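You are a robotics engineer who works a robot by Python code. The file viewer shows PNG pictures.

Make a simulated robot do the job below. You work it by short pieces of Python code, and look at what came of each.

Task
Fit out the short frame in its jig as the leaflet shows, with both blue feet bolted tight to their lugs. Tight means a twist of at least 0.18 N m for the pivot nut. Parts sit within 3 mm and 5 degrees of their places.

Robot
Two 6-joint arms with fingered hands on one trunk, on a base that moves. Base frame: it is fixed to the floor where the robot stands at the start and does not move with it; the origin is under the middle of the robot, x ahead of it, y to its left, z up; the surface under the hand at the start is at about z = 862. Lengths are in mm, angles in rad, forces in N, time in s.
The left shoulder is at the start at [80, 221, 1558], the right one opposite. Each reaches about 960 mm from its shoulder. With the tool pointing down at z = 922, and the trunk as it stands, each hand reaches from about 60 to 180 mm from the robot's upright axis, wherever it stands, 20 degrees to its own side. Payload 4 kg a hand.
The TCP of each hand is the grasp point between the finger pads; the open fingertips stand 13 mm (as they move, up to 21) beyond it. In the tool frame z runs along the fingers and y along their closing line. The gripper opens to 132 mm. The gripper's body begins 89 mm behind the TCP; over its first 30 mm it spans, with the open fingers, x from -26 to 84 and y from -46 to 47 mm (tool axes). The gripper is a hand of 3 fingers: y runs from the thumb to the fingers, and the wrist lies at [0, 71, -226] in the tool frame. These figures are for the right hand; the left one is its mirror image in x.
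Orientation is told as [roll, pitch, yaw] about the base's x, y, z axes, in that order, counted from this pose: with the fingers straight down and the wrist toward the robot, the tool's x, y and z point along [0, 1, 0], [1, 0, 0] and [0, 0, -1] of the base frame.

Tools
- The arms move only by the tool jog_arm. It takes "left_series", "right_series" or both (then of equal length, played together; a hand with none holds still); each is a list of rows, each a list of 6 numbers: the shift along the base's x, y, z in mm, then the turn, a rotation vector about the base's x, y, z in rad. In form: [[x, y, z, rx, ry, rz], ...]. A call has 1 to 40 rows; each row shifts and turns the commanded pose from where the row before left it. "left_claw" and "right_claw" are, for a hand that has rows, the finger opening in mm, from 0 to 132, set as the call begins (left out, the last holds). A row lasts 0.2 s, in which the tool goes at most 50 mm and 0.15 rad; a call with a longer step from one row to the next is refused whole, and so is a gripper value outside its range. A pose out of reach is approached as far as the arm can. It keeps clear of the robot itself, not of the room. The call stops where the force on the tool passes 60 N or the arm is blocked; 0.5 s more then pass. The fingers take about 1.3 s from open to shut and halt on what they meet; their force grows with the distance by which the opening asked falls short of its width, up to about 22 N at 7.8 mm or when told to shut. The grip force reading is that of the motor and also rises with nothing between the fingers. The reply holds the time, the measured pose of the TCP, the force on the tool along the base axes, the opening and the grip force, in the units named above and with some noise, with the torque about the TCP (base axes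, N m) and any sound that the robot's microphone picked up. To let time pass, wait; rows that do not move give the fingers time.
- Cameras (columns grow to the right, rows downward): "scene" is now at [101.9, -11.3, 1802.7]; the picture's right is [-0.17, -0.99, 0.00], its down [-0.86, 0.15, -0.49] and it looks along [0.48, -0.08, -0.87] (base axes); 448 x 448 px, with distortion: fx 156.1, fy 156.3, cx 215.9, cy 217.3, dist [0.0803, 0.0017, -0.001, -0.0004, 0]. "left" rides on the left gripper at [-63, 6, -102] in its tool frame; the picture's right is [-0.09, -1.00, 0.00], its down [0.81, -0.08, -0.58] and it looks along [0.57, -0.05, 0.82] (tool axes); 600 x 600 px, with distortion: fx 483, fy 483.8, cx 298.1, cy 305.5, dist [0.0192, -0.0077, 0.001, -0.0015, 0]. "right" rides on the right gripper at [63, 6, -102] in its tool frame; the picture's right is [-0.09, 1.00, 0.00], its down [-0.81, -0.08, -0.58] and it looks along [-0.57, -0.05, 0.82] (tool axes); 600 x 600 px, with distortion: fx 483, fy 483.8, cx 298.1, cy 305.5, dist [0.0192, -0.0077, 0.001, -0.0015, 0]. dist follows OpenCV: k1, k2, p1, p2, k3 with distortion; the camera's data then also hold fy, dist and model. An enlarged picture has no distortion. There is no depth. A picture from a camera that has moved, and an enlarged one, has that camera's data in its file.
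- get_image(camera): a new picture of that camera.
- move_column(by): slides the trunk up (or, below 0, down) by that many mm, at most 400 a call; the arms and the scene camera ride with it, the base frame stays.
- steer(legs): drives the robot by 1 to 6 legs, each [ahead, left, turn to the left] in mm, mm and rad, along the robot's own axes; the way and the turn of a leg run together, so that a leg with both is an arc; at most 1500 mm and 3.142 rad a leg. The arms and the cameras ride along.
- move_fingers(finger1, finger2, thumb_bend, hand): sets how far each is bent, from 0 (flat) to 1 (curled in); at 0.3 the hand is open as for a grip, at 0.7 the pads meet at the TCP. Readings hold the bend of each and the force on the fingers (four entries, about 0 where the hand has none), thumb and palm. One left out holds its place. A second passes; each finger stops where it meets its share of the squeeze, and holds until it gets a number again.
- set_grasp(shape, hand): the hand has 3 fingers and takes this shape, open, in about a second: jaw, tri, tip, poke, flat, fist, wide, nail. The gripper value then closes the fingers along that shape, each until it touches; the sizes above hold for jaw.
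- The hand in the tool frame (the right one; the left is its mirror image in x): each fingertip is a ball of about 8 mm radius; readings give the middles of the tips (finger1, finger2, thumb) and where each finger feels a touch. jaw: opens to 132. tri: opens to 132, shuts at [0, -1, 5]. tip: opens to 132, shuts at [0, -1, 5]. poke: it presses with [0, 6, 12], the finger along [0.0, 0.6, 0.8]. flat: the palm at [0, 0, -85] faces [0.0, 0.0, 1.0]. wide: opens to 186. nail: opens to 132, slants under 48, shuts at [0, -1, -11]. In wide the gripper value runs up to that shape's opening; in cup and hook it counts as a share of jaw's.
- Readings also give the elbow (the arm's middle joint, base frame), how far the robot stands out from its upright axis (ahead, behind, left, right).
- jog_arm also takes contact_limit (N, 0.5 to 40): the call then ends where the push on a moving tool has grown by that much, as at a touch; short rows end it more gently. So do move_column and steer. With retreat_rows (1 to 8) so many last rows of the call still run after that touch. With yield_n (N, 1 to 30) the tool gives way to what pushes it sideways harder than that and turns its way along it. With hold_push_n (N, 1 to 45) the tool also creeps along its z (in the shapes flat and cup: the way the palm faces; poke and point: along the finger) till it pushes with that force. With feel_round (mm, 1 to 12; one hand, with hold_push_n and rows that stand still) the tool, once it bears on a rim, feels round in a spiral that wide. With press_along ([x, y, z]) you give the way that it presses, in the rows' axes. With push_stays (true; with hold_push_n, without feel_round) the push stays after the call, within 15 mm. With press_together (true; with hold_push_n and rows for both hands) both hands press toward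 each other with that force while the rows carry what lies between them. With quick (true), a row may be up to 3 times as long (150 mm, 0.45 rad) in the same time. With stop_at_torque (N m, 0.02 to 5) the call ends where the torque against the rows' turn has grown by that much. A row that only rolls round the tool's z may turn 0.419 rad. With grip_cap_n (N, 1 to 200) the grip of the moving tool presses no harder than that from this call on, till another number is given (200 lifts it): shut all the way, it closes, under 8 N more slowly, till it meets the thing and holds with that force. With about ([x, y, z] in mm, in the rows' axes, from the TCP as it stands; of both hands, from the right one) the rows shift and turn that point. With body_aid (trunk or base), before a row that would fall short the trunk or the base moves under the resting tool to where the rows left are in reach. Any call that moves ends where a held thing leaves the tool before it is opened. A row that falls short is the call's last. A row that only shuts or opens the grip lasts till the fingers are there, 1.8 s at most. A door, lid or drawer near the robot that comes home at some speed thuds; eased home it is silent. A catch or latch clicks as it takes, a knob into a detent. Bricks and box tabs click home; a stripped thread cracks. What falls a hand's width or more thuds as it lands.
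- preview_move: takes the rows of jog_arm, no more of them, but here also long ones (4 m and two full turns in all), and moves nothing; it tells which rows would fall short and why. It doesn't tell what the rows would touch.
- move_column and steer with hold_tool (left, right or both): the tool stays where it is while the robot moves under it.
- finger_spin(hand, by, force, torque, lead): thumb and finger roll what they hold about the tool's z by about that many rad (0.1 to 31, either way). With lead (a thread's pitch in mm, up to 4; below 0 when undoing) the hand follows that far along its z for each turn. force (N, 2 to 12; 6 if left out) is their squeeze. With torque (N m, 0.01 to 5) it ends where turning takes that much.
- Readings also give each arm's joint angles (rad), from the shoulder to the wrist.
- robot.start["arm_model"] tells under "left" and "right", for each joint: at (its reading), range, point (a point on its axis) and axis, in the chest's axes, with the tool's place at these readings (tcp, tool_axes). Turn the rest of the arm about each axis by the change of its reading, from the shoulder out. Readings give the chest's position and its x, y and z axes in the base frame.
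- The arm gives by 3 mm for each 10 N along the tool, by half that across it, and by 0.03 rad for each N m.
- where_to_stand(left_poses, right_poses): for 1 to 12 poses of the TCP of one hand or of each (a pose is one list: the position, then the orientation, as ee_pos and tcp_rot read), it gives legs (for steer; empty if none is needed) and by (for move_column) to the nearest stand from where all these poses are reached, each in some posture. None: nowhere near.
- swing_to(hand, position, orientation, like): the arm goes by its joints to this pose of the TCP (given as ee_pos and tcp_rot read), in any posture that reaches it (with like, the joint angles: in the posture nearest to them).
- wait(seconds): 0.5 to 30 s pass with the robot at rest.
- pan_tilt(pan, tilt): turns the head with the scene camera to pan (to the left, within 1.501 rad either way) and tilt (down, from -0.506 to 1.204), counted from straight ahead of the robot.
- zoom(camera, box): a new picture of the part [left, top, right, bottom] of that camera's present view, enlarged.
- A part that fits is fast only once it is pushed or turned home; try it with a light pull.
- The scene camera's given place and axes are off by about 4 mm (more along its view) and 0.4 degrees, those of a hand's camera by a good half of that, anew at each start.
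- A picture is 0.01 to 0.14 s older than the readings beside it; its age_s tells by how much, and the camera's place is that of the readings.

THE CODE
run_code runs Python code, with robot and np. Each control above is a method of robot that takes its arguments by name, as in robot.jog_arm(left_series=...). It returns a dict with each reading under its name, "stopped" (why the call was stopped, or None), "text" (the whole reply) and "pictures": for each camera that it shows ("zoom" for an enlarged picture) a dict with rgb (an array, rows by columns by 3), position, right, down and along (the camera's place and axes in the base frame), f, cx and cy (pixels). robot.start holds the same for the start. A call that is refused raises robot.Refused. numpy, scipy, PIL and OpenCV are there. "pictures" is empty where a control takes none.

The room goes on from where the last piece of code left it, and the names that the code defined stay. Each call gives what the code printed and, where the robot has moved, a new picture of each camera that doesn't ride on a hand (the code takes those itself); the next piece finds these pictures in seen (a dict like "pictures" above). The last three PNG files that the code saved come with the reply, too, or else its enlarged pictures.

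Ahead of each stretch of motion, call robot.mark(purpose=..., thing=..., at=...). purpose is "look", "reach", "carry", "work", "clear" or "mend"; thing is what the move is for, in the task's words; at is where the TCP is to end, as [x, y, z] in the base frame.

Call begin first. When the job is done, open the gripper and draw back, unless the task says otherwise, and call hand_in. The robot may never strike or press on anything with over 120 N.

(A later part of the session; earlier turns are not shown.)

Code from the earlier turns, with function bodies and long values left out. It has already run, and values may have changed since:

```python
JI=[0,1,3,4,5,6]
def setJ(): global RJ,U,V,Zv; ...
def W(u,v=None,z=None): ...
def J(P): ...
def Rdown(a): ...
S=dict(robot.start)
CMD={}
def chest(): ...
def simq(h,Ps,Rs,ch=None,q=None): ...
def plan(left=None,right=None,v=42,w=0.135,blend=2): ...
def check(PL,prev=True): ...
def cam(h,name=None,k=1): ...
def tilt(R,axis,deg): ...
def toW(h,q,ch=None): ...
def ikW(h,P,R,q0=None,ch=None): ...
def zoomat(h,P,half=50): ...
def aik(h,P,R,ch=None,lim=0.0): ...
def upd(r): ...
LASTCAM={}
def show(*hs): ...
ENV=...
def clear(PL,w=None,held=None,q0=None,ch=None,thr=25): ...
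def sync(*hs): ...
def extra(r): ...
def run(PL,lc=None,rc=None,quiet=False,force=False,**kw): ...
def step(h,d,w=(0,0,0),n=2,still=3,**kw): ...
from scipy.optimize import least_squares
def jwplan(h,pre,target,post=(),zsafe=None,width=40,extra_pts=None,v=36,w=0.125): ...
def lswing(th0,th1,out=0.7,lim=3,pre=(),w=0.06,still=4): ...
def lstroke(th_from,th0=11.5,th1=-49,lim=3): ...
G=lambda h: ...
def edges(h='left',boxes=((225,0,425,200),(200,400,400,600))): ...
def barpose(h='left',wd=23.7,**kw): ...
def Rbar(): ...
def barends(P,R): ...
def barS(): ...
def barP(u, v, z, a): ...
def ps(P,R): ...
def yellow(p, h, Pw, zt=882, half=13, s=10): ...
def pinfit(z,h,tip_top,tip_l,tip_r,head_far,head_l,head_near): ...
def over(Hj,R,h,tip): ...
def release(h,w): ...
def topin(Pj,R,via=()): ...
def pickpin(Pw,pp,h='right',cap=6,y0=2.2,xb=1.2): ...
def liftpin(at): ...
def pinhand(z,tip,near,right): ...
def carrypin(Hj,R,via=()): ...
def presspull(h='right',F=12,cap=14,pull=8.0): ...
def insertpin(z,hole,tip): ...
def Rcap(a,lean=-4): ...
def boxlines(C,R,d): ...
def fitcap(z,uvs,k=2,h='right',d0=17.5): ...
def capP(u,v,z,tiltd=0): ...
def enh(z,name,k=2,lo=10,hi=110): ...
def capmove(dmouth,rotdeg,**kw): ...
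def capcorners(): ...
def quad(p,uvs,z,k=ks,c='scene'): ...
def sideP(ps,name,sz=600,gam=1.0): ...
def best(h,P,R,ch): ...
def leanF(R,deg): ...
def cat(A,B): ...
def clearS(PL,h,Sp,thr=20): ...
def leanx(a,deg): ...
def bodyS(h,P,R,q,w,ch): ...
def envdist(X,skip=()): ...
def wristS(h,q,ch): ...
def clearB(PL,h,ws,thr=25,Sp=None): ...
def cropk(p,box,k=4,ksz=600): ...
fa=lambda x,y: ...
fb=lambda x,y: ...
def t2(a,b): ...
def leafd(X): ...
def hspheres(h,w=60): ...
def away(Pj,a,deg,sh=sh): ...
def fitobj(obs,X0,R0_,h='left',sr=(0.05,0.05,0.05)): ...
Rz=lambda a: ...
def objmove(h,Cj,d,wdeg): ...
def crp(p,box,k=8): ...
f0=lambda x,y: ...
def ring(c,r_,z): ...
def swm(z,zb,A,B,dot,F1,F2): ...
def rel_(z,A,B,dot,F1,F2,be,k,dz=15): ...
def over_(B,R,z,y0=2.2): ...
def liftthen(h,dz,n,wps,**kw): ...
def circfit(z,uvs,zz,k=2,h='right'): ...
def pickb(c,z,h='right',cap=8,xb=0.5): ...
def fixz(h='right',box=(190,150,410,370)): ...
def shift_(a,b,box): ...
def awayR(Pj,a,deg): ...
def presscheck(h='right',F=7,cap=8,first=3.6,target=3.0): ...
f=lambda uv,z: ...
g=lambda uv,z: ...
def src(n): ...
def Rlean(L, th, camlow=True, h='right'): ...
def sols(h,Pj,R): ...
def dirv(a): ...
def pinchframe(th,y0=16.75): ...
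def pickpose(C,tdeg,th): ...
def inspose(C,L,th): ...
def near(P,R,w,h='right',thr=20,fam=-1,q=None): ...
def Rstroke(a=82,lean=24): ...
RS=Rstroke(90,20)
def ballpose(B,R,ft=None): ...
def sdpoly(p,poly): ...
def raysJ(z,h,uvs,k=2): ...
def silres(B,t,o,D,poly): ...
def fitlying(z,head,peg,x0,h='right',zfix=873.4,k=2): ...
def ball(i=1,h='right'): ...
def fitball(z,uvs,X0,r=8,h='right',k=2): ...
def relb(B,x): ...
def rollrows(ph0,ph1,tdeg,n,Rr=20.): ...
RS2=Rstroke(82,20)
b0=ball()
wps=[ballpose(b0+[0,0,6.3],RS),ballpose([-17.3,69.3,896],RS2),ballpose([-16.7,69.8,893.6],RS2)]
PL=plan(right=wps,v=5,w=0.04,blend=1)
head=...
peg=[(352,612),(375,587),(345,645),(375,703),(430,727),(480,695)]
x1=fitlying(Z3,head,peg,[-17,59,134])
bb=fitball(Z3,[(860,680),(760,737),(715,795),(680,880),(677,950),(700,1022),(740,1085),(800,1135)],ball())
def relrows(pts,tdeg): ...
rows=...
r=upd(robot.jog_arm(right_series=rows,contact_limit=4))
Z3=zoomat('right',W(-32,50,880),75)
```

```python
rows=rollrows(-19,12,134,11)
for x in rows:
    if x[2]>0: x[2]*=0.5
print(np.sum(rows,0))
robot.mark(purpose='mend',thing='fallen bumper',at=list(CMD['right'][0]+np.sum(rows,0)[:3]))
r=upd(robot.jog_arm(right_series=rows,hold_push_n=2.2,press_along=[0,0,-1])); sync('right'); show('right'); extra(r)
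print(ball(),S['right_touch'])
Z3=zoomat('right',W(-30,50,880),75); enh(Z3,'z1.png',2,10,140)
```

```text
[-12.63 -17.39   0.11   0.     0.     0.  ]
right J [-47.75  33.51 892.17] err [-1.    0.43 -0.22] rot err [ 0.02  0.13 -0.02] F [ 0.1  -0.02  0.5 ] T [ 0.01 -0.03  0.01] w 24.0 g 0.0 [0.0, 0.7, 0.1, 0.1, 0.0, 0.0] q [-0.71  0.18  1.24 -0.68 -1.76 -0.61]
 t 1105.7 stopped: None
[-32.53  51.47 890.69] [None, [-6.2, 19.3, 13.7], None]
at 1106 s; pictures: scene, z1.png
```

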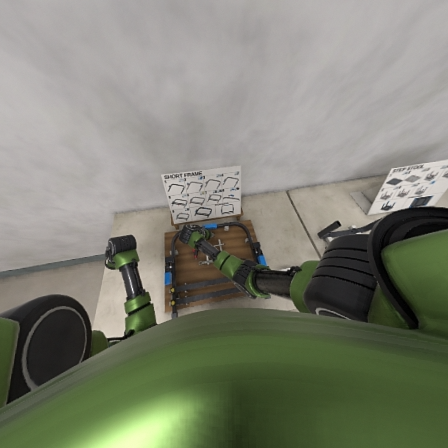

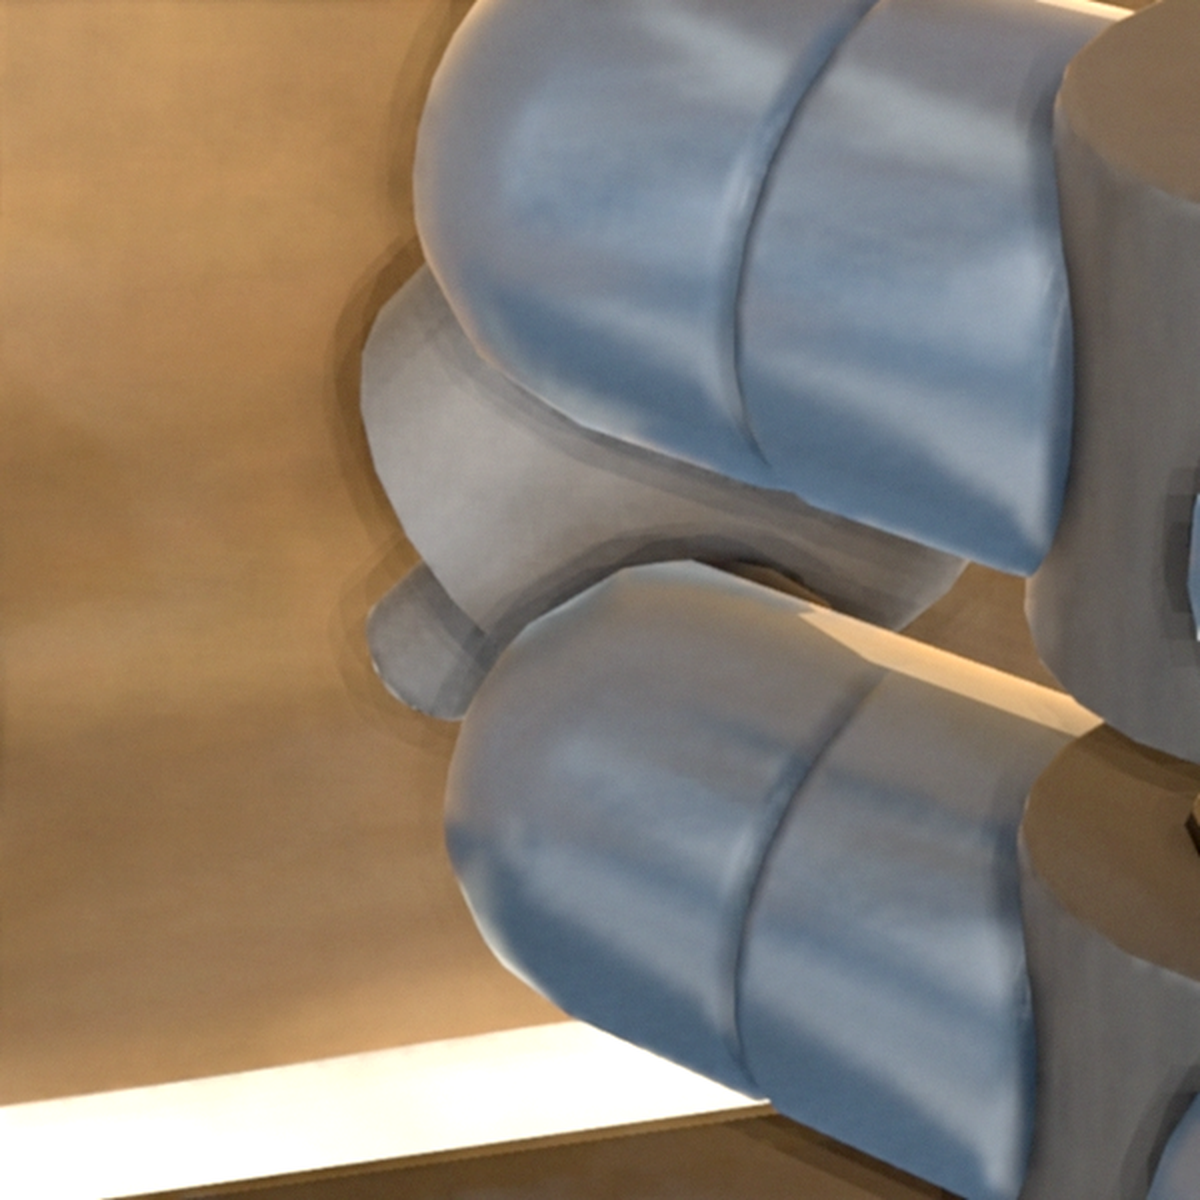

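```python
head=[(422,266),(385,305),(363,355),(363,420),(385,495),(420,557),(480,628),(900,628),(945,592),(964,566)]
peg=[(373,607),(400,582),(367,640),(390,692),(445,720)]
x1=fitlying(Z3,head,peg,[-24,51,134]); x2=fitlying(Z3,head,peg,[-24,51,134],zfix=None)
print(relb(ball(),x1),relb(ball(0),x1))
```

```text
[-26.47  49.78 134.31] res [-0.26 -0.29 -0.28 -0.25 -0.22 -0.25 -0.32 -0.46 -0.45 -0.41 -0.05 -0.12  0.11  0.36  0.22]
[-22.38  49.43 132.75 870.31] res [ 0.19  0.08 -0.06 -0.1  -0.12 -0.19 -0.3  -0.28 -0.13  0.05 -0.14 -0.18  0.02  0.32  0.3 ]
(np.float64(5.44), np.float64(3.16), np.float64(17.29)) (np.float64(23.14), np.float64(16.42), np.float64(9.94))
at 1106 s; pictures: none, as the robot has not moved
```

```python
b0=ball()
wps=[ballpose(b0+[0,0,5.5],RS2),ballpose([-21,62.5,895.5],RS2),ballpose([-18.4,65.3,891],RS2),ballpose([-18.4,65.0,883],RS2),ballpose([-20.5,62.6,880.5],Rstroke(79,17)),ballpose([-28,55.2,877],Rstroke(68,9))]
PL=plan(right=wps,v=4.5,w=0.05,blend=1); clearB(PL,'right',24,thr=8); check(PL)
robot.mark(purpose='mend',thing='fallen bumper',at=list(wps[-1][0]))
r=run(PL,contact_limit=3,quiet=True); LASTCAM['right']=cam('right'); show('right'); extra(r)
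print(ball(),S['right_touch'])
Z3=zoomat('right',W(-37,46,876),75); enh(Z3,'z1.png',2,10,140)
```

```text
right near: {'board': (2, 16), 'bow': (0, 8), 'switch': (3, 16), 'blkL': (4, 9)}
right 16 rows; end q [-0.63  0.35  0.97 -0.48 -1.86 -0.51] min margin 0.14@15 max err 0.000 dq 0.03
every row is in reach
right fingertips at the last pose, as now bent (base frame): [[824.0, -67.0, 875.0], [847.0, -72.0, 878.0], [827.0, -109.0, 877.0]]
right J [-35.39  46.02 884.18] err [ 0.03 -0.63 -0.06] rot err [-0.05 -0.03 -0.06] F [-0.06  0.21  1.2 ] T [-0.02  0.02  0.02] w 24.5 g 0.0 [0.0, 0.0, 0.1, 0.1, 0.1, 0.0] q [-0.7   0.27  1.1  -0.64 -1.76 -0.56]
 t 1108.7 stopped: stopped in row 12 (right hand): the force on the tool changed by as much as was asked; the commanded pose now lies on the row's line, as far along as the tool got
   > stopped in row 12 (right hand): the force on the tool changed by as much as was asked; the commanded pose now lies on the row's line, as far along as the tool got
[-19.34  63.19 882.29] [None, [-6.2, 19.3, 13.7], None]
at 1109 s; pictures: scene, z1.png
```

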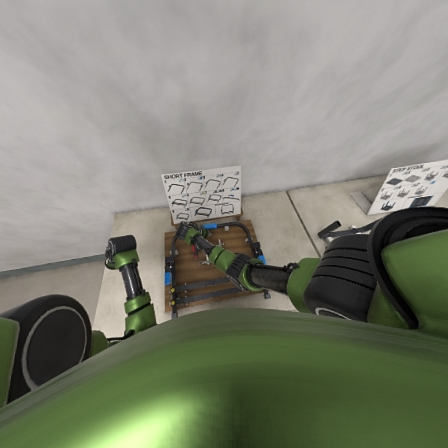

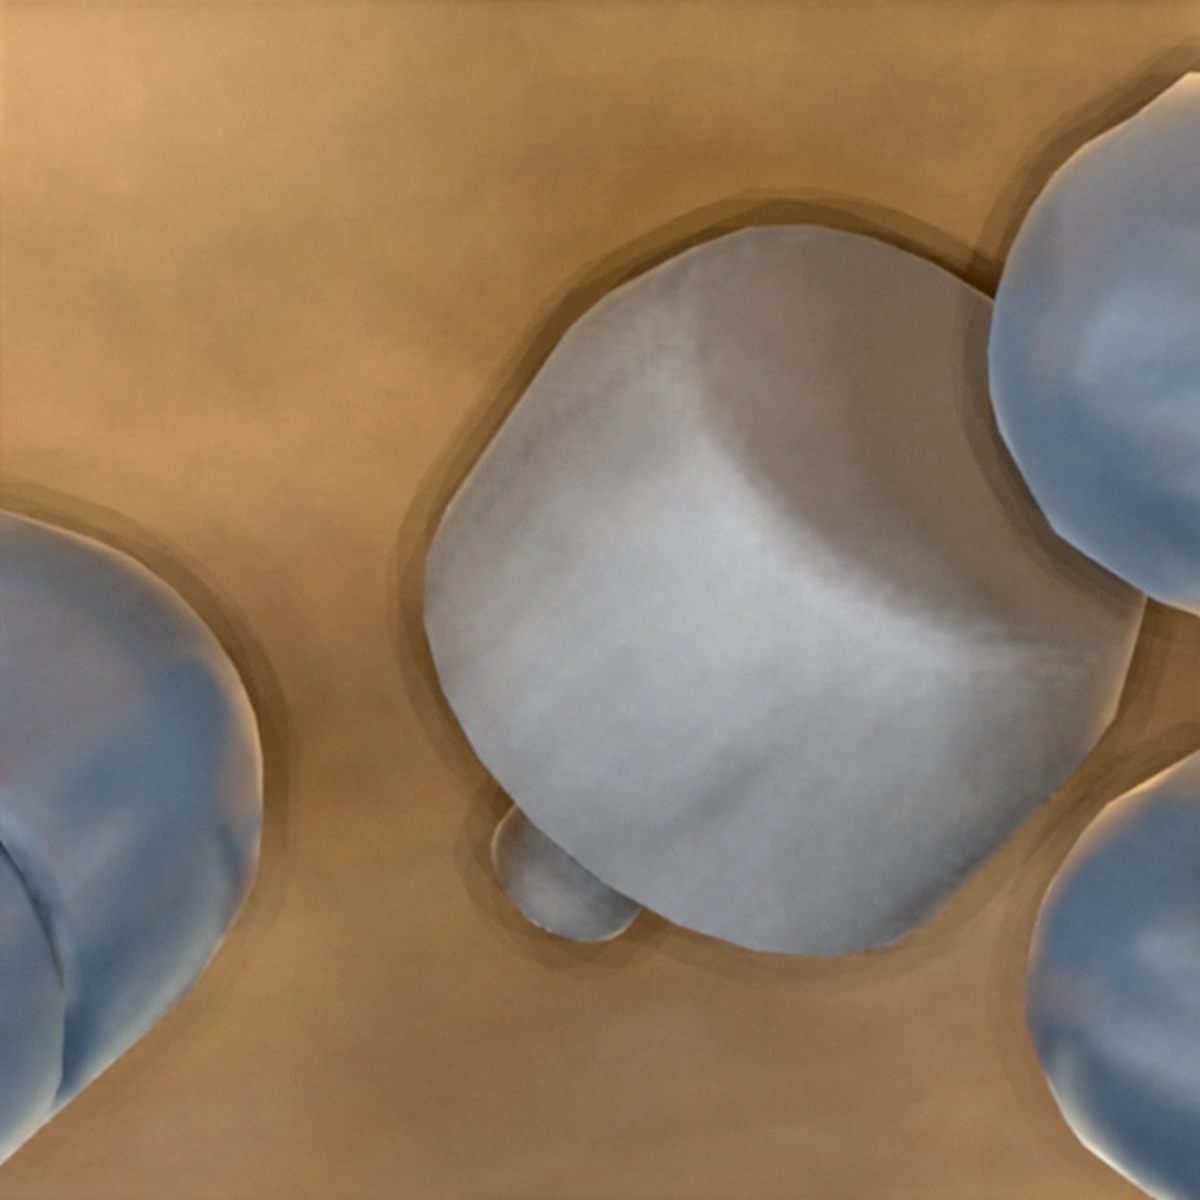

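```python
head=[(427,570),(445,512),(505,420),(567,330),(612,290),(750,228),(815,226),(880,240),(985,293),(1140,620),(1115,720),(1040,810),(935,915),(830,955),(750,948),(620,892),(520,808),(442,690)]
peg=[(500,825),(492,855),(515,905),(560,935),(605,940),(630,920)]
x1=fitlying(Z3,head,peg,[-30,46,134]); x2=fitlying(Z3,head,peg,[-30,46,134],zfix=None)
print(relb(ball(),x1),relb(ball(0),x1),relb(ball(2),x1)); print(r['text'][:1500])
```

```text
[-27.65  46.91 135.11] res [-0.33 -0.24 -0.1  -0.05  0.01 -0.1  -0.21 -0.21 -0.18 -0.27 -0.18 -0.31 -0.4  -0.44 -0.41 -0.37 -0.33 -0.26 -0.05  0.07  0.17  0.16  0.19  0.08]
[-26.32  46.6  135.23 872.13] res [-0.25 -0.13  0.01  0.06  0.15  0.05 -0.05 -0.05 -0.01 -0.04  0.05 -0.11 -0.22 -0.31 -0.3  -0.29 -0.26 -0.2  -0.01  0.19  0.33  0.32  0.33  0.14]
(np.float64(5.6), np.float64(-17.4), np.float64(8.89)) (np.float64(24.3), np.float64(-5.17), np.float64(2.25)) (np.float64(-8.04), np.float64(22.72), np.float64(6.47))
time_s: 1108.7
left_ee_pos: [678.3, 289.1, 1001.4]
left_tcp_rot: [0.426, -0.166, -0.561]
left_contact_force: [0.1, -1.2, -0.3]
left_torque: [-0.03, 0.0, 0.0]
left_width: 26.2
left_finger_force: 0.0
left_shape: jaw
left_bend: [0.62, 0.62, 0.62]
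left_finger forces: [0.0, 0.1, 0.1, 0.0, 0.1, 0.0]
left_fingertips: [[-11.6, 21.1, 6.5], [12.2, 21.0, 4.1], [0.2, -21.6, 4.0]]
left_joint angles: [0.267, -0.25, 0.0, 2.018, -0.665, -1.737, -0.941]
left_elbow: [348.3, 43.3, 1184.9]
right_ee_pos: [840.4, -81.9, 884.3]
right_tcp_rot: [-0.313, -0.003, 1.557]
right_contact_force: [-0.1, 0.2, 1.2]
right_torque: [-0.02, 0.02, 0.02]
right_width: 24.5
right_finger_force: 0.0
right_shape: jaw
right_bend: [0.63, 0.63, 0.63]
right_finger forces: [0.0, 0.0, 0.1, 0.1, 0.1, 0.0]
right_fingertips: [[12.0, 20.2, 5.1], [-11.3, 19.9, 5.7], [0.0, -21.0, 4.5]]
right_joint angles: [-0.703, 0.267, 0.0, 1.096, -0.641, -1.765, -0.557]
right_elbow: [562.1, -263.6, 1210.2]
right joints allow a turn about the tool's z of: [3.84, -2.269]
trunk travel left (down, up): [-812.0, 28.0]
robot x, y, heading: [355.8, -164.0, 0.178]
stands out: [517.0, 290.0, 434.0, 321.0]
chest position: [359.2, -162.8, 1559.7]
chest axes: [[0.9847, 0.1743, -0.0013], [-0.1743, 0.9847, -0.0006], [0.0012, 0.0008, 1.0]]
head pan, tilt: [-0.171, 1.061]
stopped in row 12 (right hand): the force on the tool changed by as much as was asked; the commanded pose now lies on the row's line, as far along as the tool got
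at 1109 s; pictures: none, as the robot has not moved
```

```python
wps=[ballpose([-19.8,62.5,879],Rstroke(78,13)),ballpose([-23,59.3,876],Rstroke(74,7)),ballpose([-29.5,52.8,876],Rstroke(70,7))]
PL=plan(right=wps,v=2.5,w=0.04,blend=1); clearB(PL,'right',24,thr=8); check(PL)
```

```text
right near: {'board': (2, 7), 'bow': (1, 3), 'switch': (0, 6), 'blkL': (5, 0)}
right 11 rows; end q [-0.62  0.35  0.98 -0.48 -1.86 -0.57] min margin 0.15@10 max err 0.000 dq 0.03
every row is in reach
right fingertips at the last pose, as now bent (base frame): [[822.0, -70.0, 874.0], [846.0, -74.0, 877.0], [827.0, -113.0, 877.0]]
at 1109 s; pictures: scene
```

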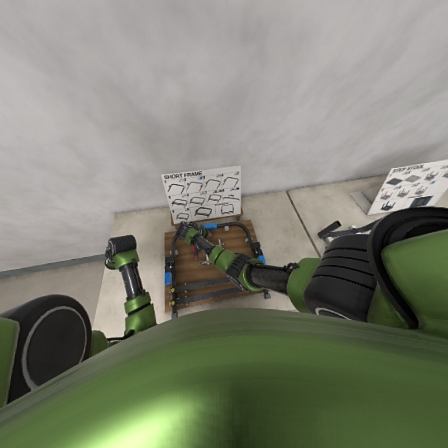

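```python
wps=[ballpose([-20.0,62.3,879.5],Rstroke(81,14)),ballpose([-23,59.3,877.7],Rstroke(80,11)),ballpose([-29.5,52.8,876.3],Rstroke(76,8))]
PL=plan(right=wps,v=2.5,w=0.04,blend=1); clearB(PL,'right',24,thr=8)
robot.mark(purpose='mend',thing='fallen bumper',at=list(wps[-1][0]))
r=run(PL,contact_limit=4,quiet=True); LASTCAM['right']=cam('right'); show('right'); extra(r)
print(ball(),ball(0),S['right_touch'])
Z3=zoomat('right',W(-41,42,876),85); enh(Z3,'z1.png',2,10,140)
```

```text
right near: {'board': (2, 9), 'bow': (1, 0), 'switch': (5, 2), 'blkL': (5, 0)}
right J [-46.07  36.7  879.59] err [-0.15 -0.21 -0.53] rot err [ 0.03  0.01 -0.01] F [-0.16  0.23  0.2 ] T [0.02 0.01 0.03] w 23.2 g 0.0 [0.1, 0.0, 0.0, 0.1, 0.0, 0.0] q [-0.63  0.31  1.05 -0.53 -1.83 -0.65]
 t 1111.0 stopped: None
[-29.    53.05 874.71] [-52.02  59.02 872.91] [None, [-6.2, 19.3, 13.7], None]
at 1111 s; pictures: scene, z1.png
```

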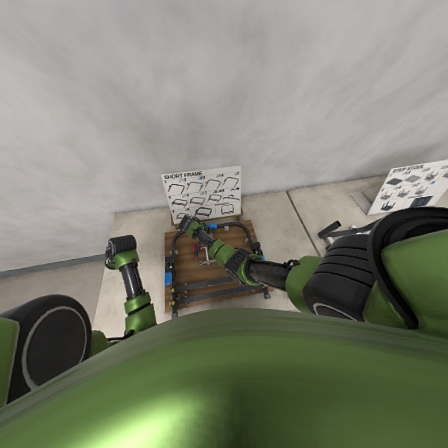

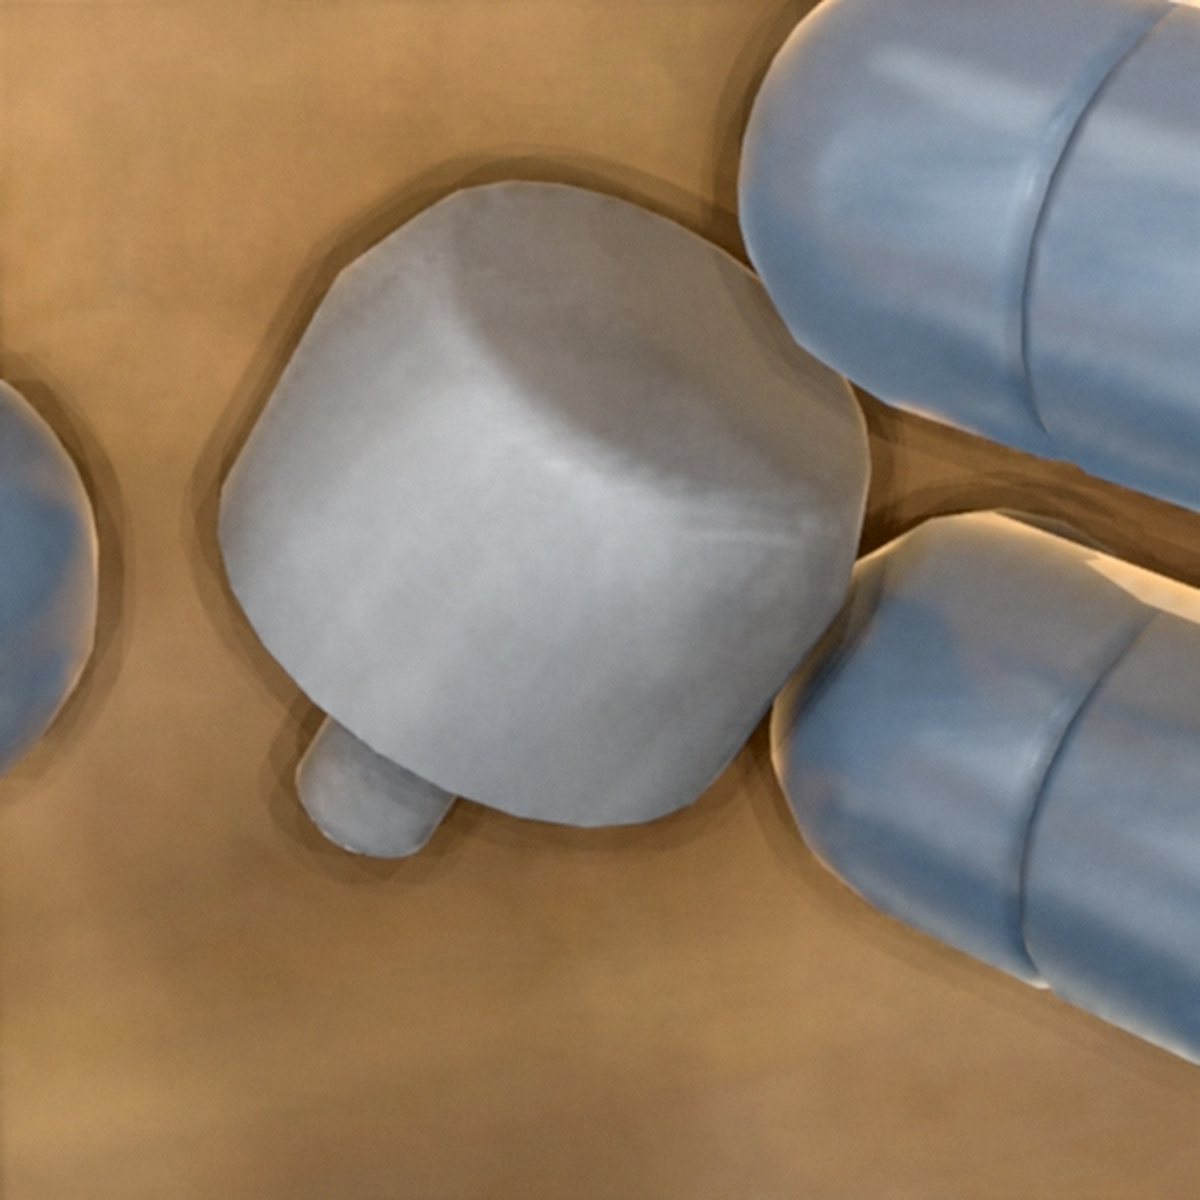

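```python
head=[(222,492),(280,385),(340,270),(455,192),(515,181),(575,186),(660,213),(735,258),(862,405),(870,470),(848,595),(770,708),(692,805),(590,826),(510,813),(410,775),(325,712),(260,640),(225,560)]
peg=[(300,760),(315,735),(297,795),(330,840),(385,857),(425,847),(445,812)]
x1=fitlying(Z3,head,peg,[-37,36,135]); x2=fitlying(Z3,head,peg,[-37,36,135],zfix=None)
print(relb(ball(),x1),relb(ball(0),x1),relb(ball(2),x1))
for dd in (8,12,16,20):
  for th in (45,50):
    C=np.array([x1[0],x1[1],873.4])+4.5*dirv(x1[2])+dd*dirv(x1[2]+90); print(dd,th,C[:2],near(*pickpose(C,x1[2],th),27,thr=16))
```

```text
[-38.95  36.66 134.82] res [-0.29 -0.31  0.   -0.01 -0.21 -0.18 -0.13 -0.16 -0.2  -0.21 -0.24 -0.32 -0.33 -0.45 -0.45 -0.33 -0.37 -0.33 -0.38  0.05  0.06  0.17  0.31  0.16  0.24  0.1 ]
[-37.88  36.34 134.8  872.  ] res [-0.17 -0.18  0.15  0.15 -0.06 -0.04  0.03  0.   -0.04 -0.03 -0.05 -0.14 -0.19 -0.34 -0.35 -0.23 -0.26 -0.23 -0.27  0.09  0.08  0.32  0.5   0.34  0.35  0.17]
(np.float64(4.61), np.float64(-18.62), np.float64(1.31)) (np.float64(25.07), np.float64(-6.49), np.float64(-0.49)) (np.float64(-6.34), np.float64(22.67), np.float64(1.71))
8 45 [-47.8   34.21] ([-0.79, 0.03, 1.27, -0.66, -0.73, 2.93], {'table': 12.0, 'board': 0.6, 'blkL': 6.1, 'railL': 12.0, 'shaft': 13.1})
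8 50 [-47.8   34.21] ([-0.75, 0.01, 1.32, -0.5, -0.73, 2.81], {'table': 12.0, 'board': 0.6, 'blkL': 5.1, 'railL': 13.4})
12 45 [-50.64  31.39] ([-0.79, 0.01, 1.29, -0.66, -0.73, 2.93], {'table': 12.0, 'board': 0.6, 'blkL': 9.6, 'railL': 14.3, 'shaft': 11.3})
12 50 [-50.64  31.39] ([-0.75, 0.0, 1.34, -0.5, -0.73, 2.81], {'table': 12.0, 'board': 0.6, 'blkL': 8.8, 'railL': 15.0, 'shaft': 14.5})
16 45 [-53.47  28.57] ([-0.79, 0.0, 1.3, -0.66, -0.73, 2.93], {'table': 12.0, 'board': 0.6, 'blkL': 13.2, 'shaft': 9.3})
16 50 [-53.47  28.57] ([-0.75, -0.01, 1.35, -0.5, -0.73, 2.81], {'table': 12.0, 'board': 0.6, 'blkL': 12.5, 'shaft': 12.3})
20 45 [-56.31  25.75] ([-0.79, -0.01, 1.31, -0.65, -0.73, 2.92], {'table': 12.0, 'board': 0.6, 'shaft': 7.3})
20 50 [-56.31  25.75] ([-0.75, -0.02, 1.36, -0.5, -0.73, 2.81], {'table': 12.0, 'board': 0.6, 'shaft': 9.9})
at 1111 s; pictures: none, as the robot has not moved
```

```python
r=step('right',13*dirv(225)+np.array([0,0,0.4]),n=5,still=0,contact_limit=4); LASTCAM['right']=cam('right'); show('right'); extra(r)
print(ball(),ball(0))
Z3=zoomat('right',W(-51,33,876),85); enh(Z3,'z1.png',2,10,140); p=cam('right','r.png',1)
```

```text
t 1112.5 None
right J [-55.55  26.6  881.51] err [-0.44 -1.12  0.99] rot err [-0.01  0.01  0.03] F [0.67 0.9  0.  ] T [ 0.02 -0.    0.01] w 23.2 g 0.0 [0.0, 0.1, 0.0, 0.1, 0.1, 0.0] q [-0.63  0.27  1.11 -0.54 -1.85 -0.67]
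 t 1112.5 stopped: None
[-38.49  42.97 876.62] [-61.51  48.92 874.81]
at 1113 s; pictures: scene, z1.png, r.png
```

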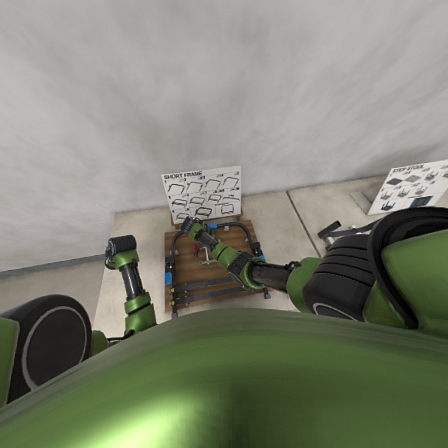

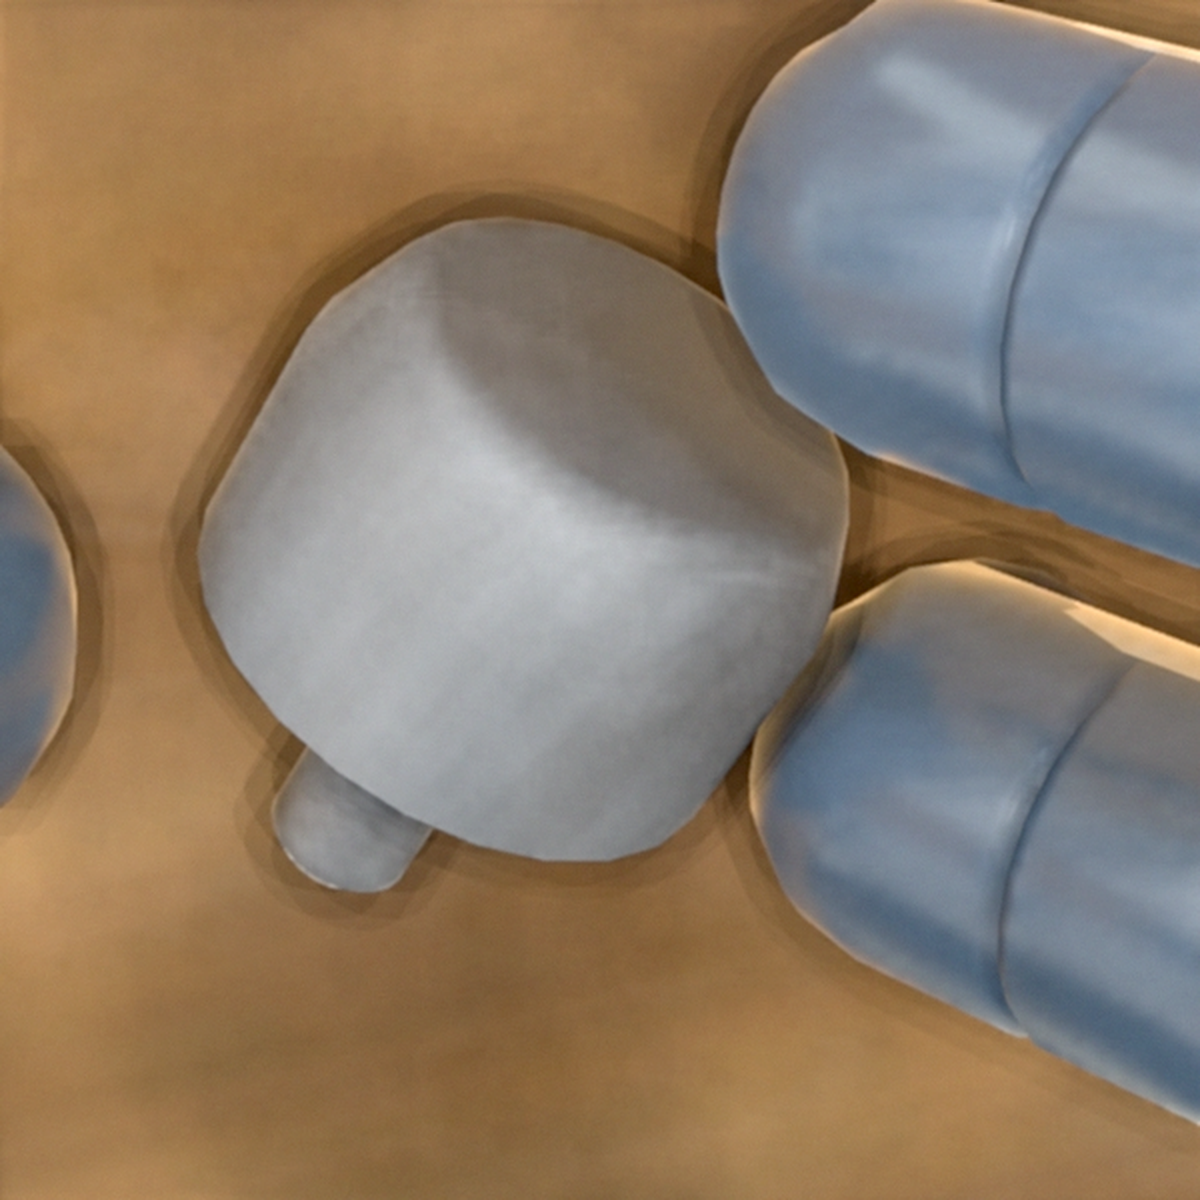

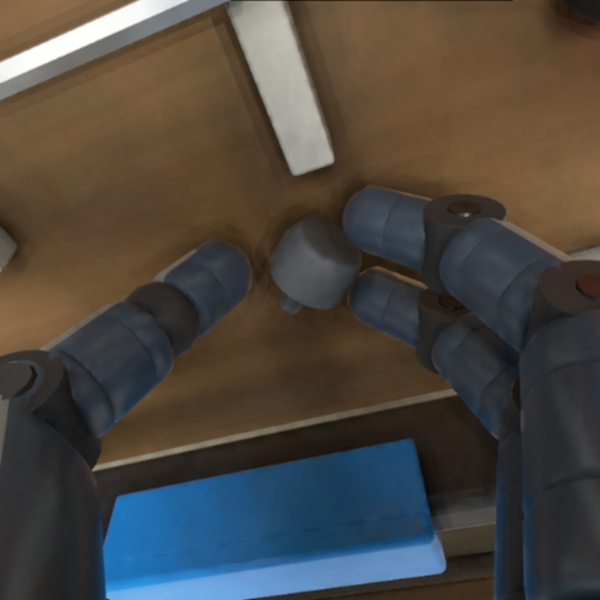

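```python
head=[(203,525),(255,420),(330,298),(435,228),(500,217),(570,227),(650,258),(715,297),(840,442),(849,510),(830,615),(755,735),(670,840),(605,860),(540,859),(440,832),(310,750),(235,665),(205,600)]
peg=[(278,800),(295,770),(273,822),(300,868),(355,890),(395,884),(420,848)]
xB=fitlying(Z3,head,peg,[-48,27,135])
TH_=48
def Cof(x,s=4.7,z=873.0): return np.array([x[0],x[1],z])+s*dirv(x[2])
Pp,Rp=pickpose(Cof(xB),xB[2],TH_); print(near(Pp,Rp,27))
pre=(Pp-Rp[:,2]*32,Rp); qpre=[q for q in aik('right',*pre) if q[5]<0][0]; print(qpre[JI])
Pc,Rc=CMD['right']
lift=[(Pc+RJ@(2.5*dirv(60))+[0,0,9],Rc),(Pc+RJ@(2.5*dirv(60))+[0,0,30],Rc)]
PL=jwplan('right',lift,(pre[0],pre[1],qpre[JI]),zsafe=915,width=27,v=30,w=0.135)
ENV['fallen']=[(-62,-38),(17,42),(0,884.5)]
check(PL); clearB(PL,'right',27,thr=25)
print(np.array([J(P) for P in PL['right'][1]])[::3].round(0).tolist())
```

```text
[-47.62  26.31 134.47] res [-0.21 -0.04  0.13  0.13 -0.08 -0.07 -0.06 -0.05 -0.06  0.   -0.02 -0.12 -0.18 -0.31 -0.33 -0.29 -0.28 -0.26 -0.26 -0.01 -0.02  0.25  0.46  0.31  0.26  0.13]
([-0.76, 0.01, 1.32, -0.57, -0.73, 2.86], {'table': 11.6, 'board': 0.2, 'bow': 19.4, 'blkL': 9.7, 'railL': 16.1, 'shaft': 12.8})
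[-0.82 -0.01  1.41 -0.56 -0.82  2.88]
right 30 rows ok
right 30 rows; end q [-0.82 -0.01  1.41 -0.56 -0.82  2.88] min margin 0.11@1 max err 0.000 dq 0.14
every row is in reach
right fingertips at the last pose, as now bent (base frame): [[818.0, -109.0, 913.0], [800.0, -106.0, 897.0], [823.0, -70.0, 896.0]]
right near: {'table': (14, 0), 'board': (2, 0), 'bow': (-9, 6), 'shelf': (-4, 10), 'leaflet': (-8, 9), 'bluegrip': (-9, 6), 'switch': (-9, 4), 'blkL': (21, 28), 'railL': (5, 30), 'handle': (24, 0), 'shaft': (15, 30), 'fallen': (-5, 0)}
[[-55.0, 28.0, 881.0], [-35.0, 35.0, 914.0], [3.0, 42.0, 925.0], [26.0, 40.0, 937.0], [34.0, 32.0, 950.0], [34.0, 23.0, 964.0], [22.0, 13.0, 968.0], [3.0, 8.0, 962.0], [-19.0, 11.0, 945.0], [-44.0, 26.0, 922.0], [-63.0, 46.0, 904.0]]
at 1113 s; pictures: scene
```

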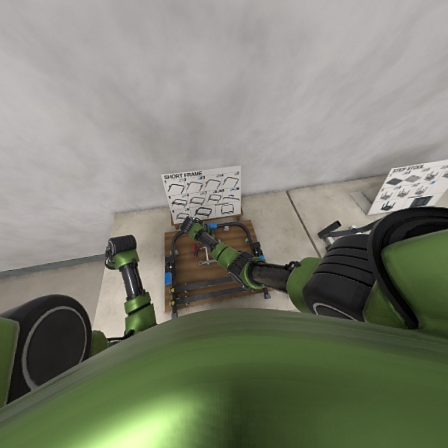

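```python
pre=(Pp+RJ@(9*dirv(xB[2]))+[0,0,27],Rp); qpre=[q for q in aik('right',*pre) if q[5]<0][0]
q0,_=ikW('right',*lift[-1]); n=20; wr=list(lift)
P0=lift[-1][0]; Pm=W(-72,32,932)
for k in range(1,n+1):
    s=k/n; _,Rk=toW('right',q0+(qpre-q0)*s)
    a=min(s/0.2,1); b=max((s-0.8)/0.2,0); sm=lambda x:x*x*(3-2*x)
    Pk=P0+(Pm-P0)*sm(a)+(pre[0]-Pm)*sm(b); wr.append((Pk,Rk if k<n else pre[1]))
PL=plan(right=wr,v=16,w=0.138,blend=1.2)
check(PL); clearB(PL,'right',27,thr=25); clear(PL,thr=0)
X=[envdist(bodyS('right',P,R,ikW('right',P,R)[0],24,chest()))['fallen'] for P,R in zip(PL['right'][1][:6],PL['right'][2][:6])]; print(np.round(X,1))
print(np.array([J(P) for P in PL['right'][1]])[:6].round(1).tolist())
```

```text
right 30 rows; end q [-0.79 -0.02  1.43 -0.53 -0.82  2.83] min margin 0.09@2 max err 0.000 dq 0.16
every row is in reach
right fingertips at the last pose, as now bent (base frame): [[828.0, -117.0, 917.0], [810.0, -114.0, 901.0], [833.0, -78.0, 900.0]]
right near: {'table': (14, 0), 'board': (2, 0), 'bow': (16, 2), 'bluegrip': (15, 3), 'switch': (14, 2), 'blkL': (20, 30), 'railL': (4, 17), 'handle': (-10, 19), 'shaft': (-9, 18), 'fallen': (-5, 0)}
right near: {'handle': (-10, 20), 'shaft': (-8, 18), 'fallen': (-7, 0)}
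arm-arm min 123 at row 22 of 30
[-6.6 -5.3  5.4 14.  16.2 20.7]
[[-55.1, 27.7, 880.5], [-54.4, 29.0, 886.8], [-53.9, 29.9, 901.6], [-54.8, 30.0, 911.4], [-57.4, 30.3, 914.7], [-61.8, 30.8, 919.9]]
at 1113 s; pictures: scene
```

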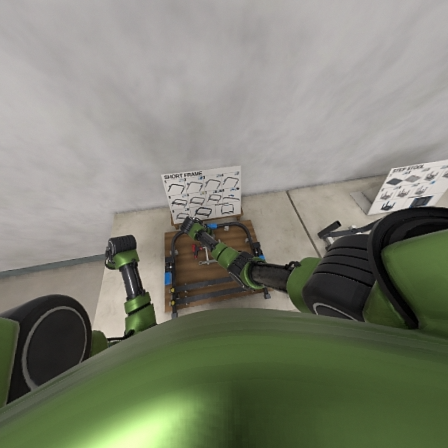

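```python
def swtw(R):
    hh=-(R[:,2]@RJ); L=np.degrees(np.arctan2(hh[1],hh[0])); th=np.degrees(np.arccos(hh[2])); R0_=tilt(R,RJ@dirv(L+90),-th); y=R0_[:,1]@RJ
    return np.degrees(np.arctan2(y[1],y[0])),L,th
def Rsw(a,L,th): return tilt(Rdown(a),RJ@dirv(L+90),th)
a0,L0,t0=swtw(Rc); a1,L1,t1=swtw(Rp); print(a0,L0,t0,a1,L1,t1)
sm=lambda x:x*x*(3-2*x)
lift=[(Pc+RJ@(2.5*dirv(60))+[0,0,9],Rc),(Pc+RJ@(2.5*dirv(60))+[0,0,26],Rsw(a0,L0+8,t0+2))]
wr=list(lift); P0=lift[-1][0]; Pm=W(-68,28,940); n=20
for k in range(1,n+1):
    s=k/n; a=sm(min(s/0.25,1)); b=sm(max((s-0.7)/0.3,0))
    th=t0+2+(27-t0-2)*a+(t1-27)*b; L=L0+8+(190-L0-8)*a+(L1-190)*sm(max((s-0.5)/0.5,0))
    wr.append((P0+(Pm-P0)*a+(pre[0]-Pm)*b,Rsw(a0+(a1-a0)*s,L,th)))
PL=plan(right=wr,v=16,w=0.138,blend=1.2)
check(PL); clearB(PL,'right',27,thr=25); clear(PL,thr=0)
```

```text
75.96612354065348 166.38682847402953 7.952264324032783 -116.4376889087807 132.06737896002664 42.02510573582918
right 29 rows; end q [-0.79 -0.02  1.43 -0.53 -0.82  2.83] min margin 0.05@4 max err 0.000 dq 0.23
every row is in reach
right fingertips at the last pose, as now bent (base frame): [[828.0, -117.0, 917.0], [810.0, -114.0, 901.0], [833.0, -78.0, 900.0]]
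right near: {'table': (14, 0), 'board': (2, 0), 'bow': (15, 4), 'bluegrip': (13, 4), 'switch': (13, 4), 'blkL': (20, 29), 'railL': (13, 0), 'handle': (23, 24), 'shaft': (23, 29), 'fallen': (-5, 0)}
right near: {'fallen': (-7, 0)}
arm-arm min 154 at row 3 of 29
at 1113 s; pictures: scene
```

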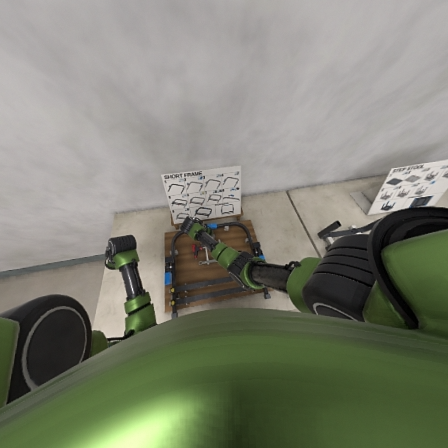

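```python
lift=[(Pc+RJ@(2.5*dirv(60))+[0,0,9],Rc),(Pc+RJ@(2.5*dirv(60))+[0,0,27],Rsw(a0,L0+20,t0+6))]
wr=list(lift); P0=lift[-1][0]; Pm=W(-66,28,942); n=20
for k in range(1,n+1):
    s=k/n; a=sm(min(s/0.2,1)); b=sm(max((s-0.7)/0.3,0)); c=min(s/0.15,1)
    th=t0+6+(30-t0-6)*c+(t1-30)*b; L=L0+20+(200-L0-20)*c+(L1-200)*sm(max((s-0.45)/0.55,0))
    wr.append((P0+(Pm-P0)*a+(pre[0]-Pm)*b,Rsw(a0+(a1-a0)*s**1.15,L,th)))
PL=plan(right=wr,v=16,w=0.138,blend=1.2)
check(PL); clearB(PL,'right',27,thr=25)
q,ms,es,dq=simq('right',PL['right'][1],PL['right'][2]); print(ms.round(2))
D=[min(v for k,v in envdist(bodyS('right',P,R,ikW('right',P,R)[0],24,chest())).items() if k in('handle','shaft','railL','bow','bluegrip','switch')) for P,R in zip(PL['right'][1][:10],PL['right'][2][:10])]
if ms.min()>0.08 and min(D)>8:
    robot.mark(purpose='mend',thing='fallen bumper',at=list(pre[0]))
    r=run(PL,rc=27,quiet=True); LASTCAM['right']=cam('right'); show('right'); extra(r)
    Z4=zoomat('right',W(-50,28,874),75); enh(Z4,'z1.png',2,10,140); p=cam('right','r.png',1)
```

```text
right 29 rows; end q [-0.79 -0.02  1.43 -0.53 -0.82  2.83] min margin 0.16@0 max err 0.000 dq 0.22
every row is in reach
right fingertips at the last pose, as now bent (base frame): [[828.0, -117.0, 916.0], [810.0, -114.0, 901.0], [833.0, -78.0, 900.0]]
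right near: {'table': (14, 0), 'board': (2, 0), 'bow': (16, 1), 'bluegrip': (15, 3), 'switch': (15, 2), 'blkL': (20, 29), 'railL': (13, 0), 'handle': (22, 23), 'shaft': (23, 29), 'fallen': (-5, 0)}
[0.16 0.16 0.17 0.19 0.2  0.22 0.2  0.18 0.18 0.18 0.19 0.21 0.23 0.27 0.31 0.36 0.43 0.49 0.56 0.63 0.71 0.79 0.88 0.94 0.9  0.7  0.48 0.26 0.17]
right J [-55.27  36.86 907.36] err [ 0.12 -0.13 -0.12] rot err [-0.05  0.13  0.03] F [ 0.51  0.01 -0.4 ] T [ 0.01 -0.   -0.02] w 25.9 g 0.2 [0.1, 0.1, 0.0, 0.1, 0.1, 0.0] q [-0.8  -0.02  1.44 -0.53 -0.83  2.83]
 t 1118.8 stopped: None
at 1119 s; pictures: scene, z1.png, r.png
```

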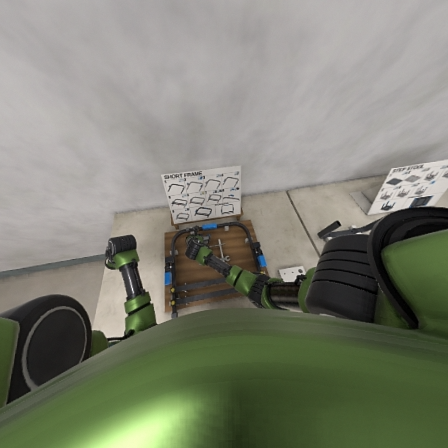

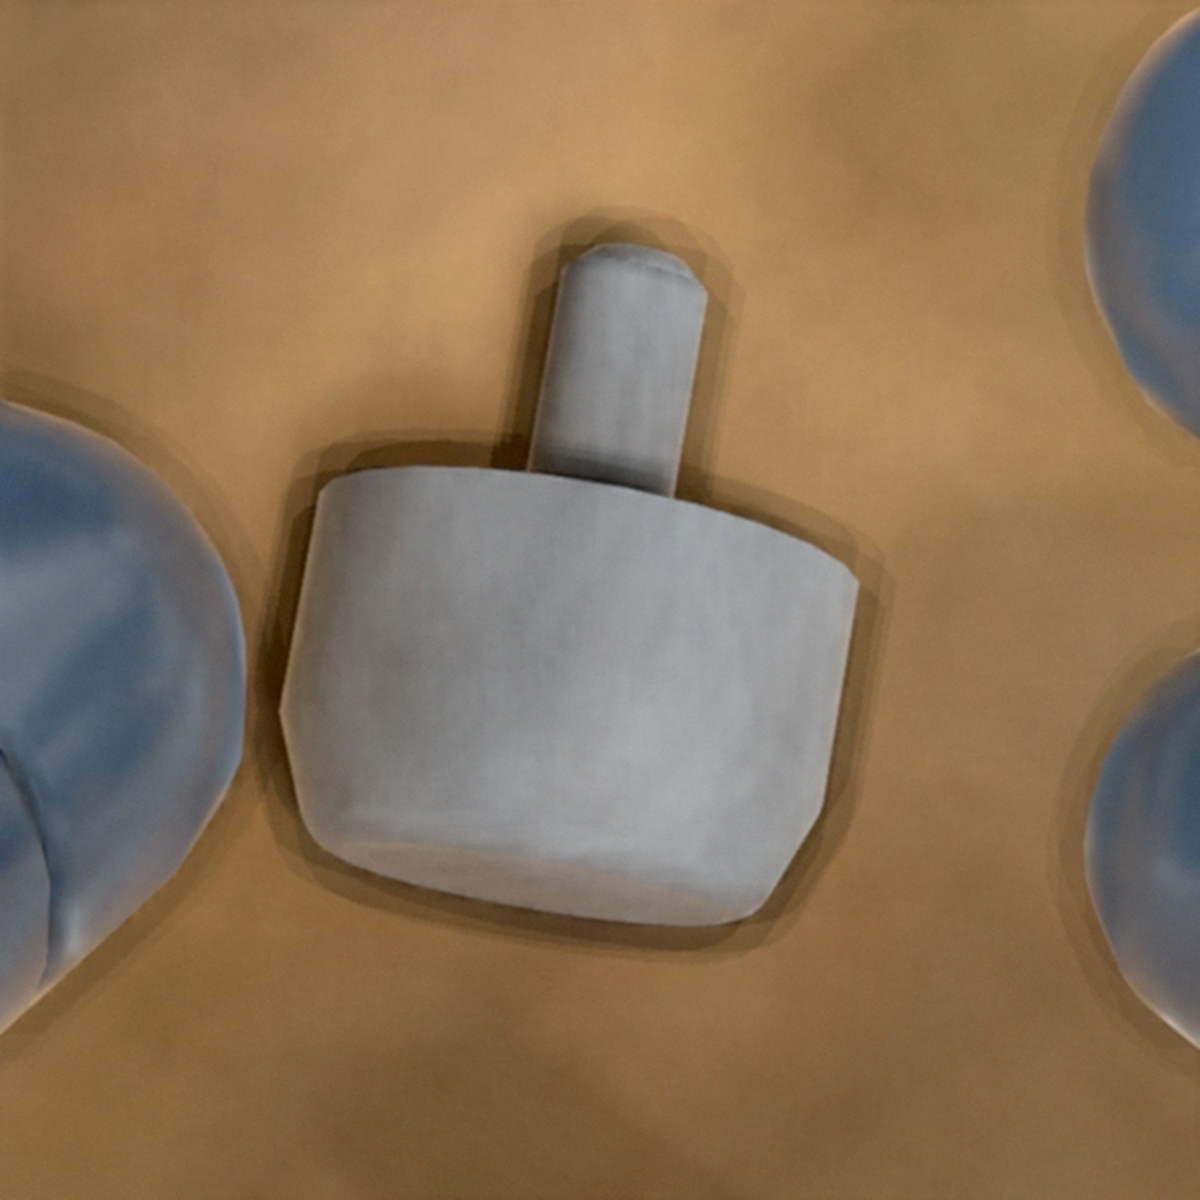

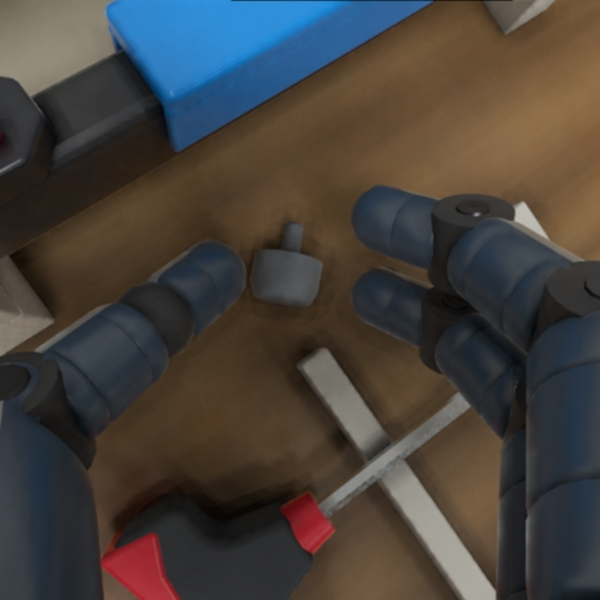

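```python
head=[(320,492),(300,600),(280,710),(300,805),(322,848),(390,877),(490,903),(600,920),(690,925),(755,913),(790,862),(822,805),(840,690),(858,583),(835,560),(750,520),(675,496),(530,471),(430,465),(350,474)]
peg=[(563,270),(546,370),(528,462),(706,295),(692,390),(677,488),(625,243),(660,250)]
x1=fitlying(Z4,head,peg,xB); x2=fitlying(Z4,head,peg,xB,zfix=None)
o,D1=raysJ(Z4,'right',head); _,D2=raysJ(Z4,'right',peg)
def f(x):
    B=np.array([x[0],x[1],873.0]); t=dirv(x[2]); r1,h1,r2,h2,rp,lp=x[3:]
    return np.r_[silres(B,t,o,D1,[(-r1,0),(r1,0),(r1,h1),(r2,h2),(-r2,h2),(-r1,h1)]),silres(B,t,o,D2,[(-rp+0.6,-lp),(rp-0.6,-lp),(rp,-lp+0.8),(rp,1),(-rp,1),(-rp,-lp+0.8)])]
s=least_squares(f,np.r_[x1,11,9,8.9,14,2.85,10],jac=lambda x:np.array([(f(x+0.05*e)-f(x-0.05*e))/0.1 for e in np.eye(len(x))]).T); print(s.x.round(2),np.abs(s.fun).max())
print(S['right_fingertips'],[ball(i) for i in range(3)])
```

```text
[-48.1   26.91 134.6 ] res [-0.21 -0.2  -0.1  -0.04 -0.1   0.06  0.17  0.14  0.02 -0.09  0.   -0.14 -0.28 -0.26 -0.46 -0.45 -0.38 -0.42 -0.42 -0.43  0.17  0.03  0.1   0.18  0.13  0.2   0.98  0.96]
[-48.12  27.02 134.58 873.85] res [-0.24 -0.23 -0.13 -0.07 -0.13  0.03  0.14  0.11 -0.02 -0.12 -0.04 -0.18 -0.32 -0.3  -0.48 -0.47 -0.4  -0.43 -0.44 -0.45  0.14  0.02  0.09  0.14  0.12  0.18  0.93  0.91]
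[-48.42  27.16 134.49  10.8    9.38   8.74  13.65   2.95  11.7 ] 0.12444709279603317
[[12.3, 22.5, 5.2], [-12.3, 20.5, 5.6], [0.5, -23.8, 3.9]] [array([-55.24,  12.42, 916.72]), array([-72.22,  20.4 , 900.68]), array([-41.12,  54.44, 898.84])]
at 1119 s; pictures: none, as the robot has not moved
```

```python
HEADP=[(-10.8,0),(10.8,0),(10.8,9.4),(8.74,13.65),(-8.74,13.65),(-10.8,9.4)]; PEGP=[(-2.35,-11.7),(2.35,-11.7),(2.95,-10.9),(2.95,1),(-2.95,1),(-2.95,-10.9)]
xB=s.x[:3].copy()
Pp,Rp=pickpose(Cof(xB,4.7,873.2),xB[2],TH_)
PL=plan(right=[(Pp+RJ@(2*dirv(xB[2]))+[0,0,9],Rp),(Pp,Rp)],v=7,blend=1.5); clearB(PL,'right',27,thr=14)
robot.mark(purpose='mend',thing='fallen bumper',at=list(Pp))
r=run(PL,contact_limit=4,quiet=True); LASTCAM['right']=cam('right'); show('right'); extra(r)
print([ball(i) for i in range(3)])
Z5=zoomat('right',W(-50,28,874),100); enh(Z5,'z1.png',2,10,140)
```

```text
right near: {'table': (11, 6), 'board': (0, 6), 'blkL': (10, 6), 'railL': (12, 2), 'shaft': (12, 6), 'fallen': (-4, 6)}
right J [-48.07  30.74 882.33] err [ 1.41 -0.15  1.98] rot err [-0.04  0.27  0.14] F [0.1  0.59 3.6 ] T [ 0.04 -0.08  0.01] w 26.3 g 0.1 [0.1, 0.1, 0.0, 0.1, 2.6, 0.1] q [-0.78  0.    1.33 -0.56 -0.74  2.86]
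 t 1120.7 stopped: None
[array([-48.02,   6.3 , 891.67]), array([-65.01,  14.28, 875.63]), array([-35.44,  46.91, 874.03])]
at 1121 s; pictures: scene, z1.png
```

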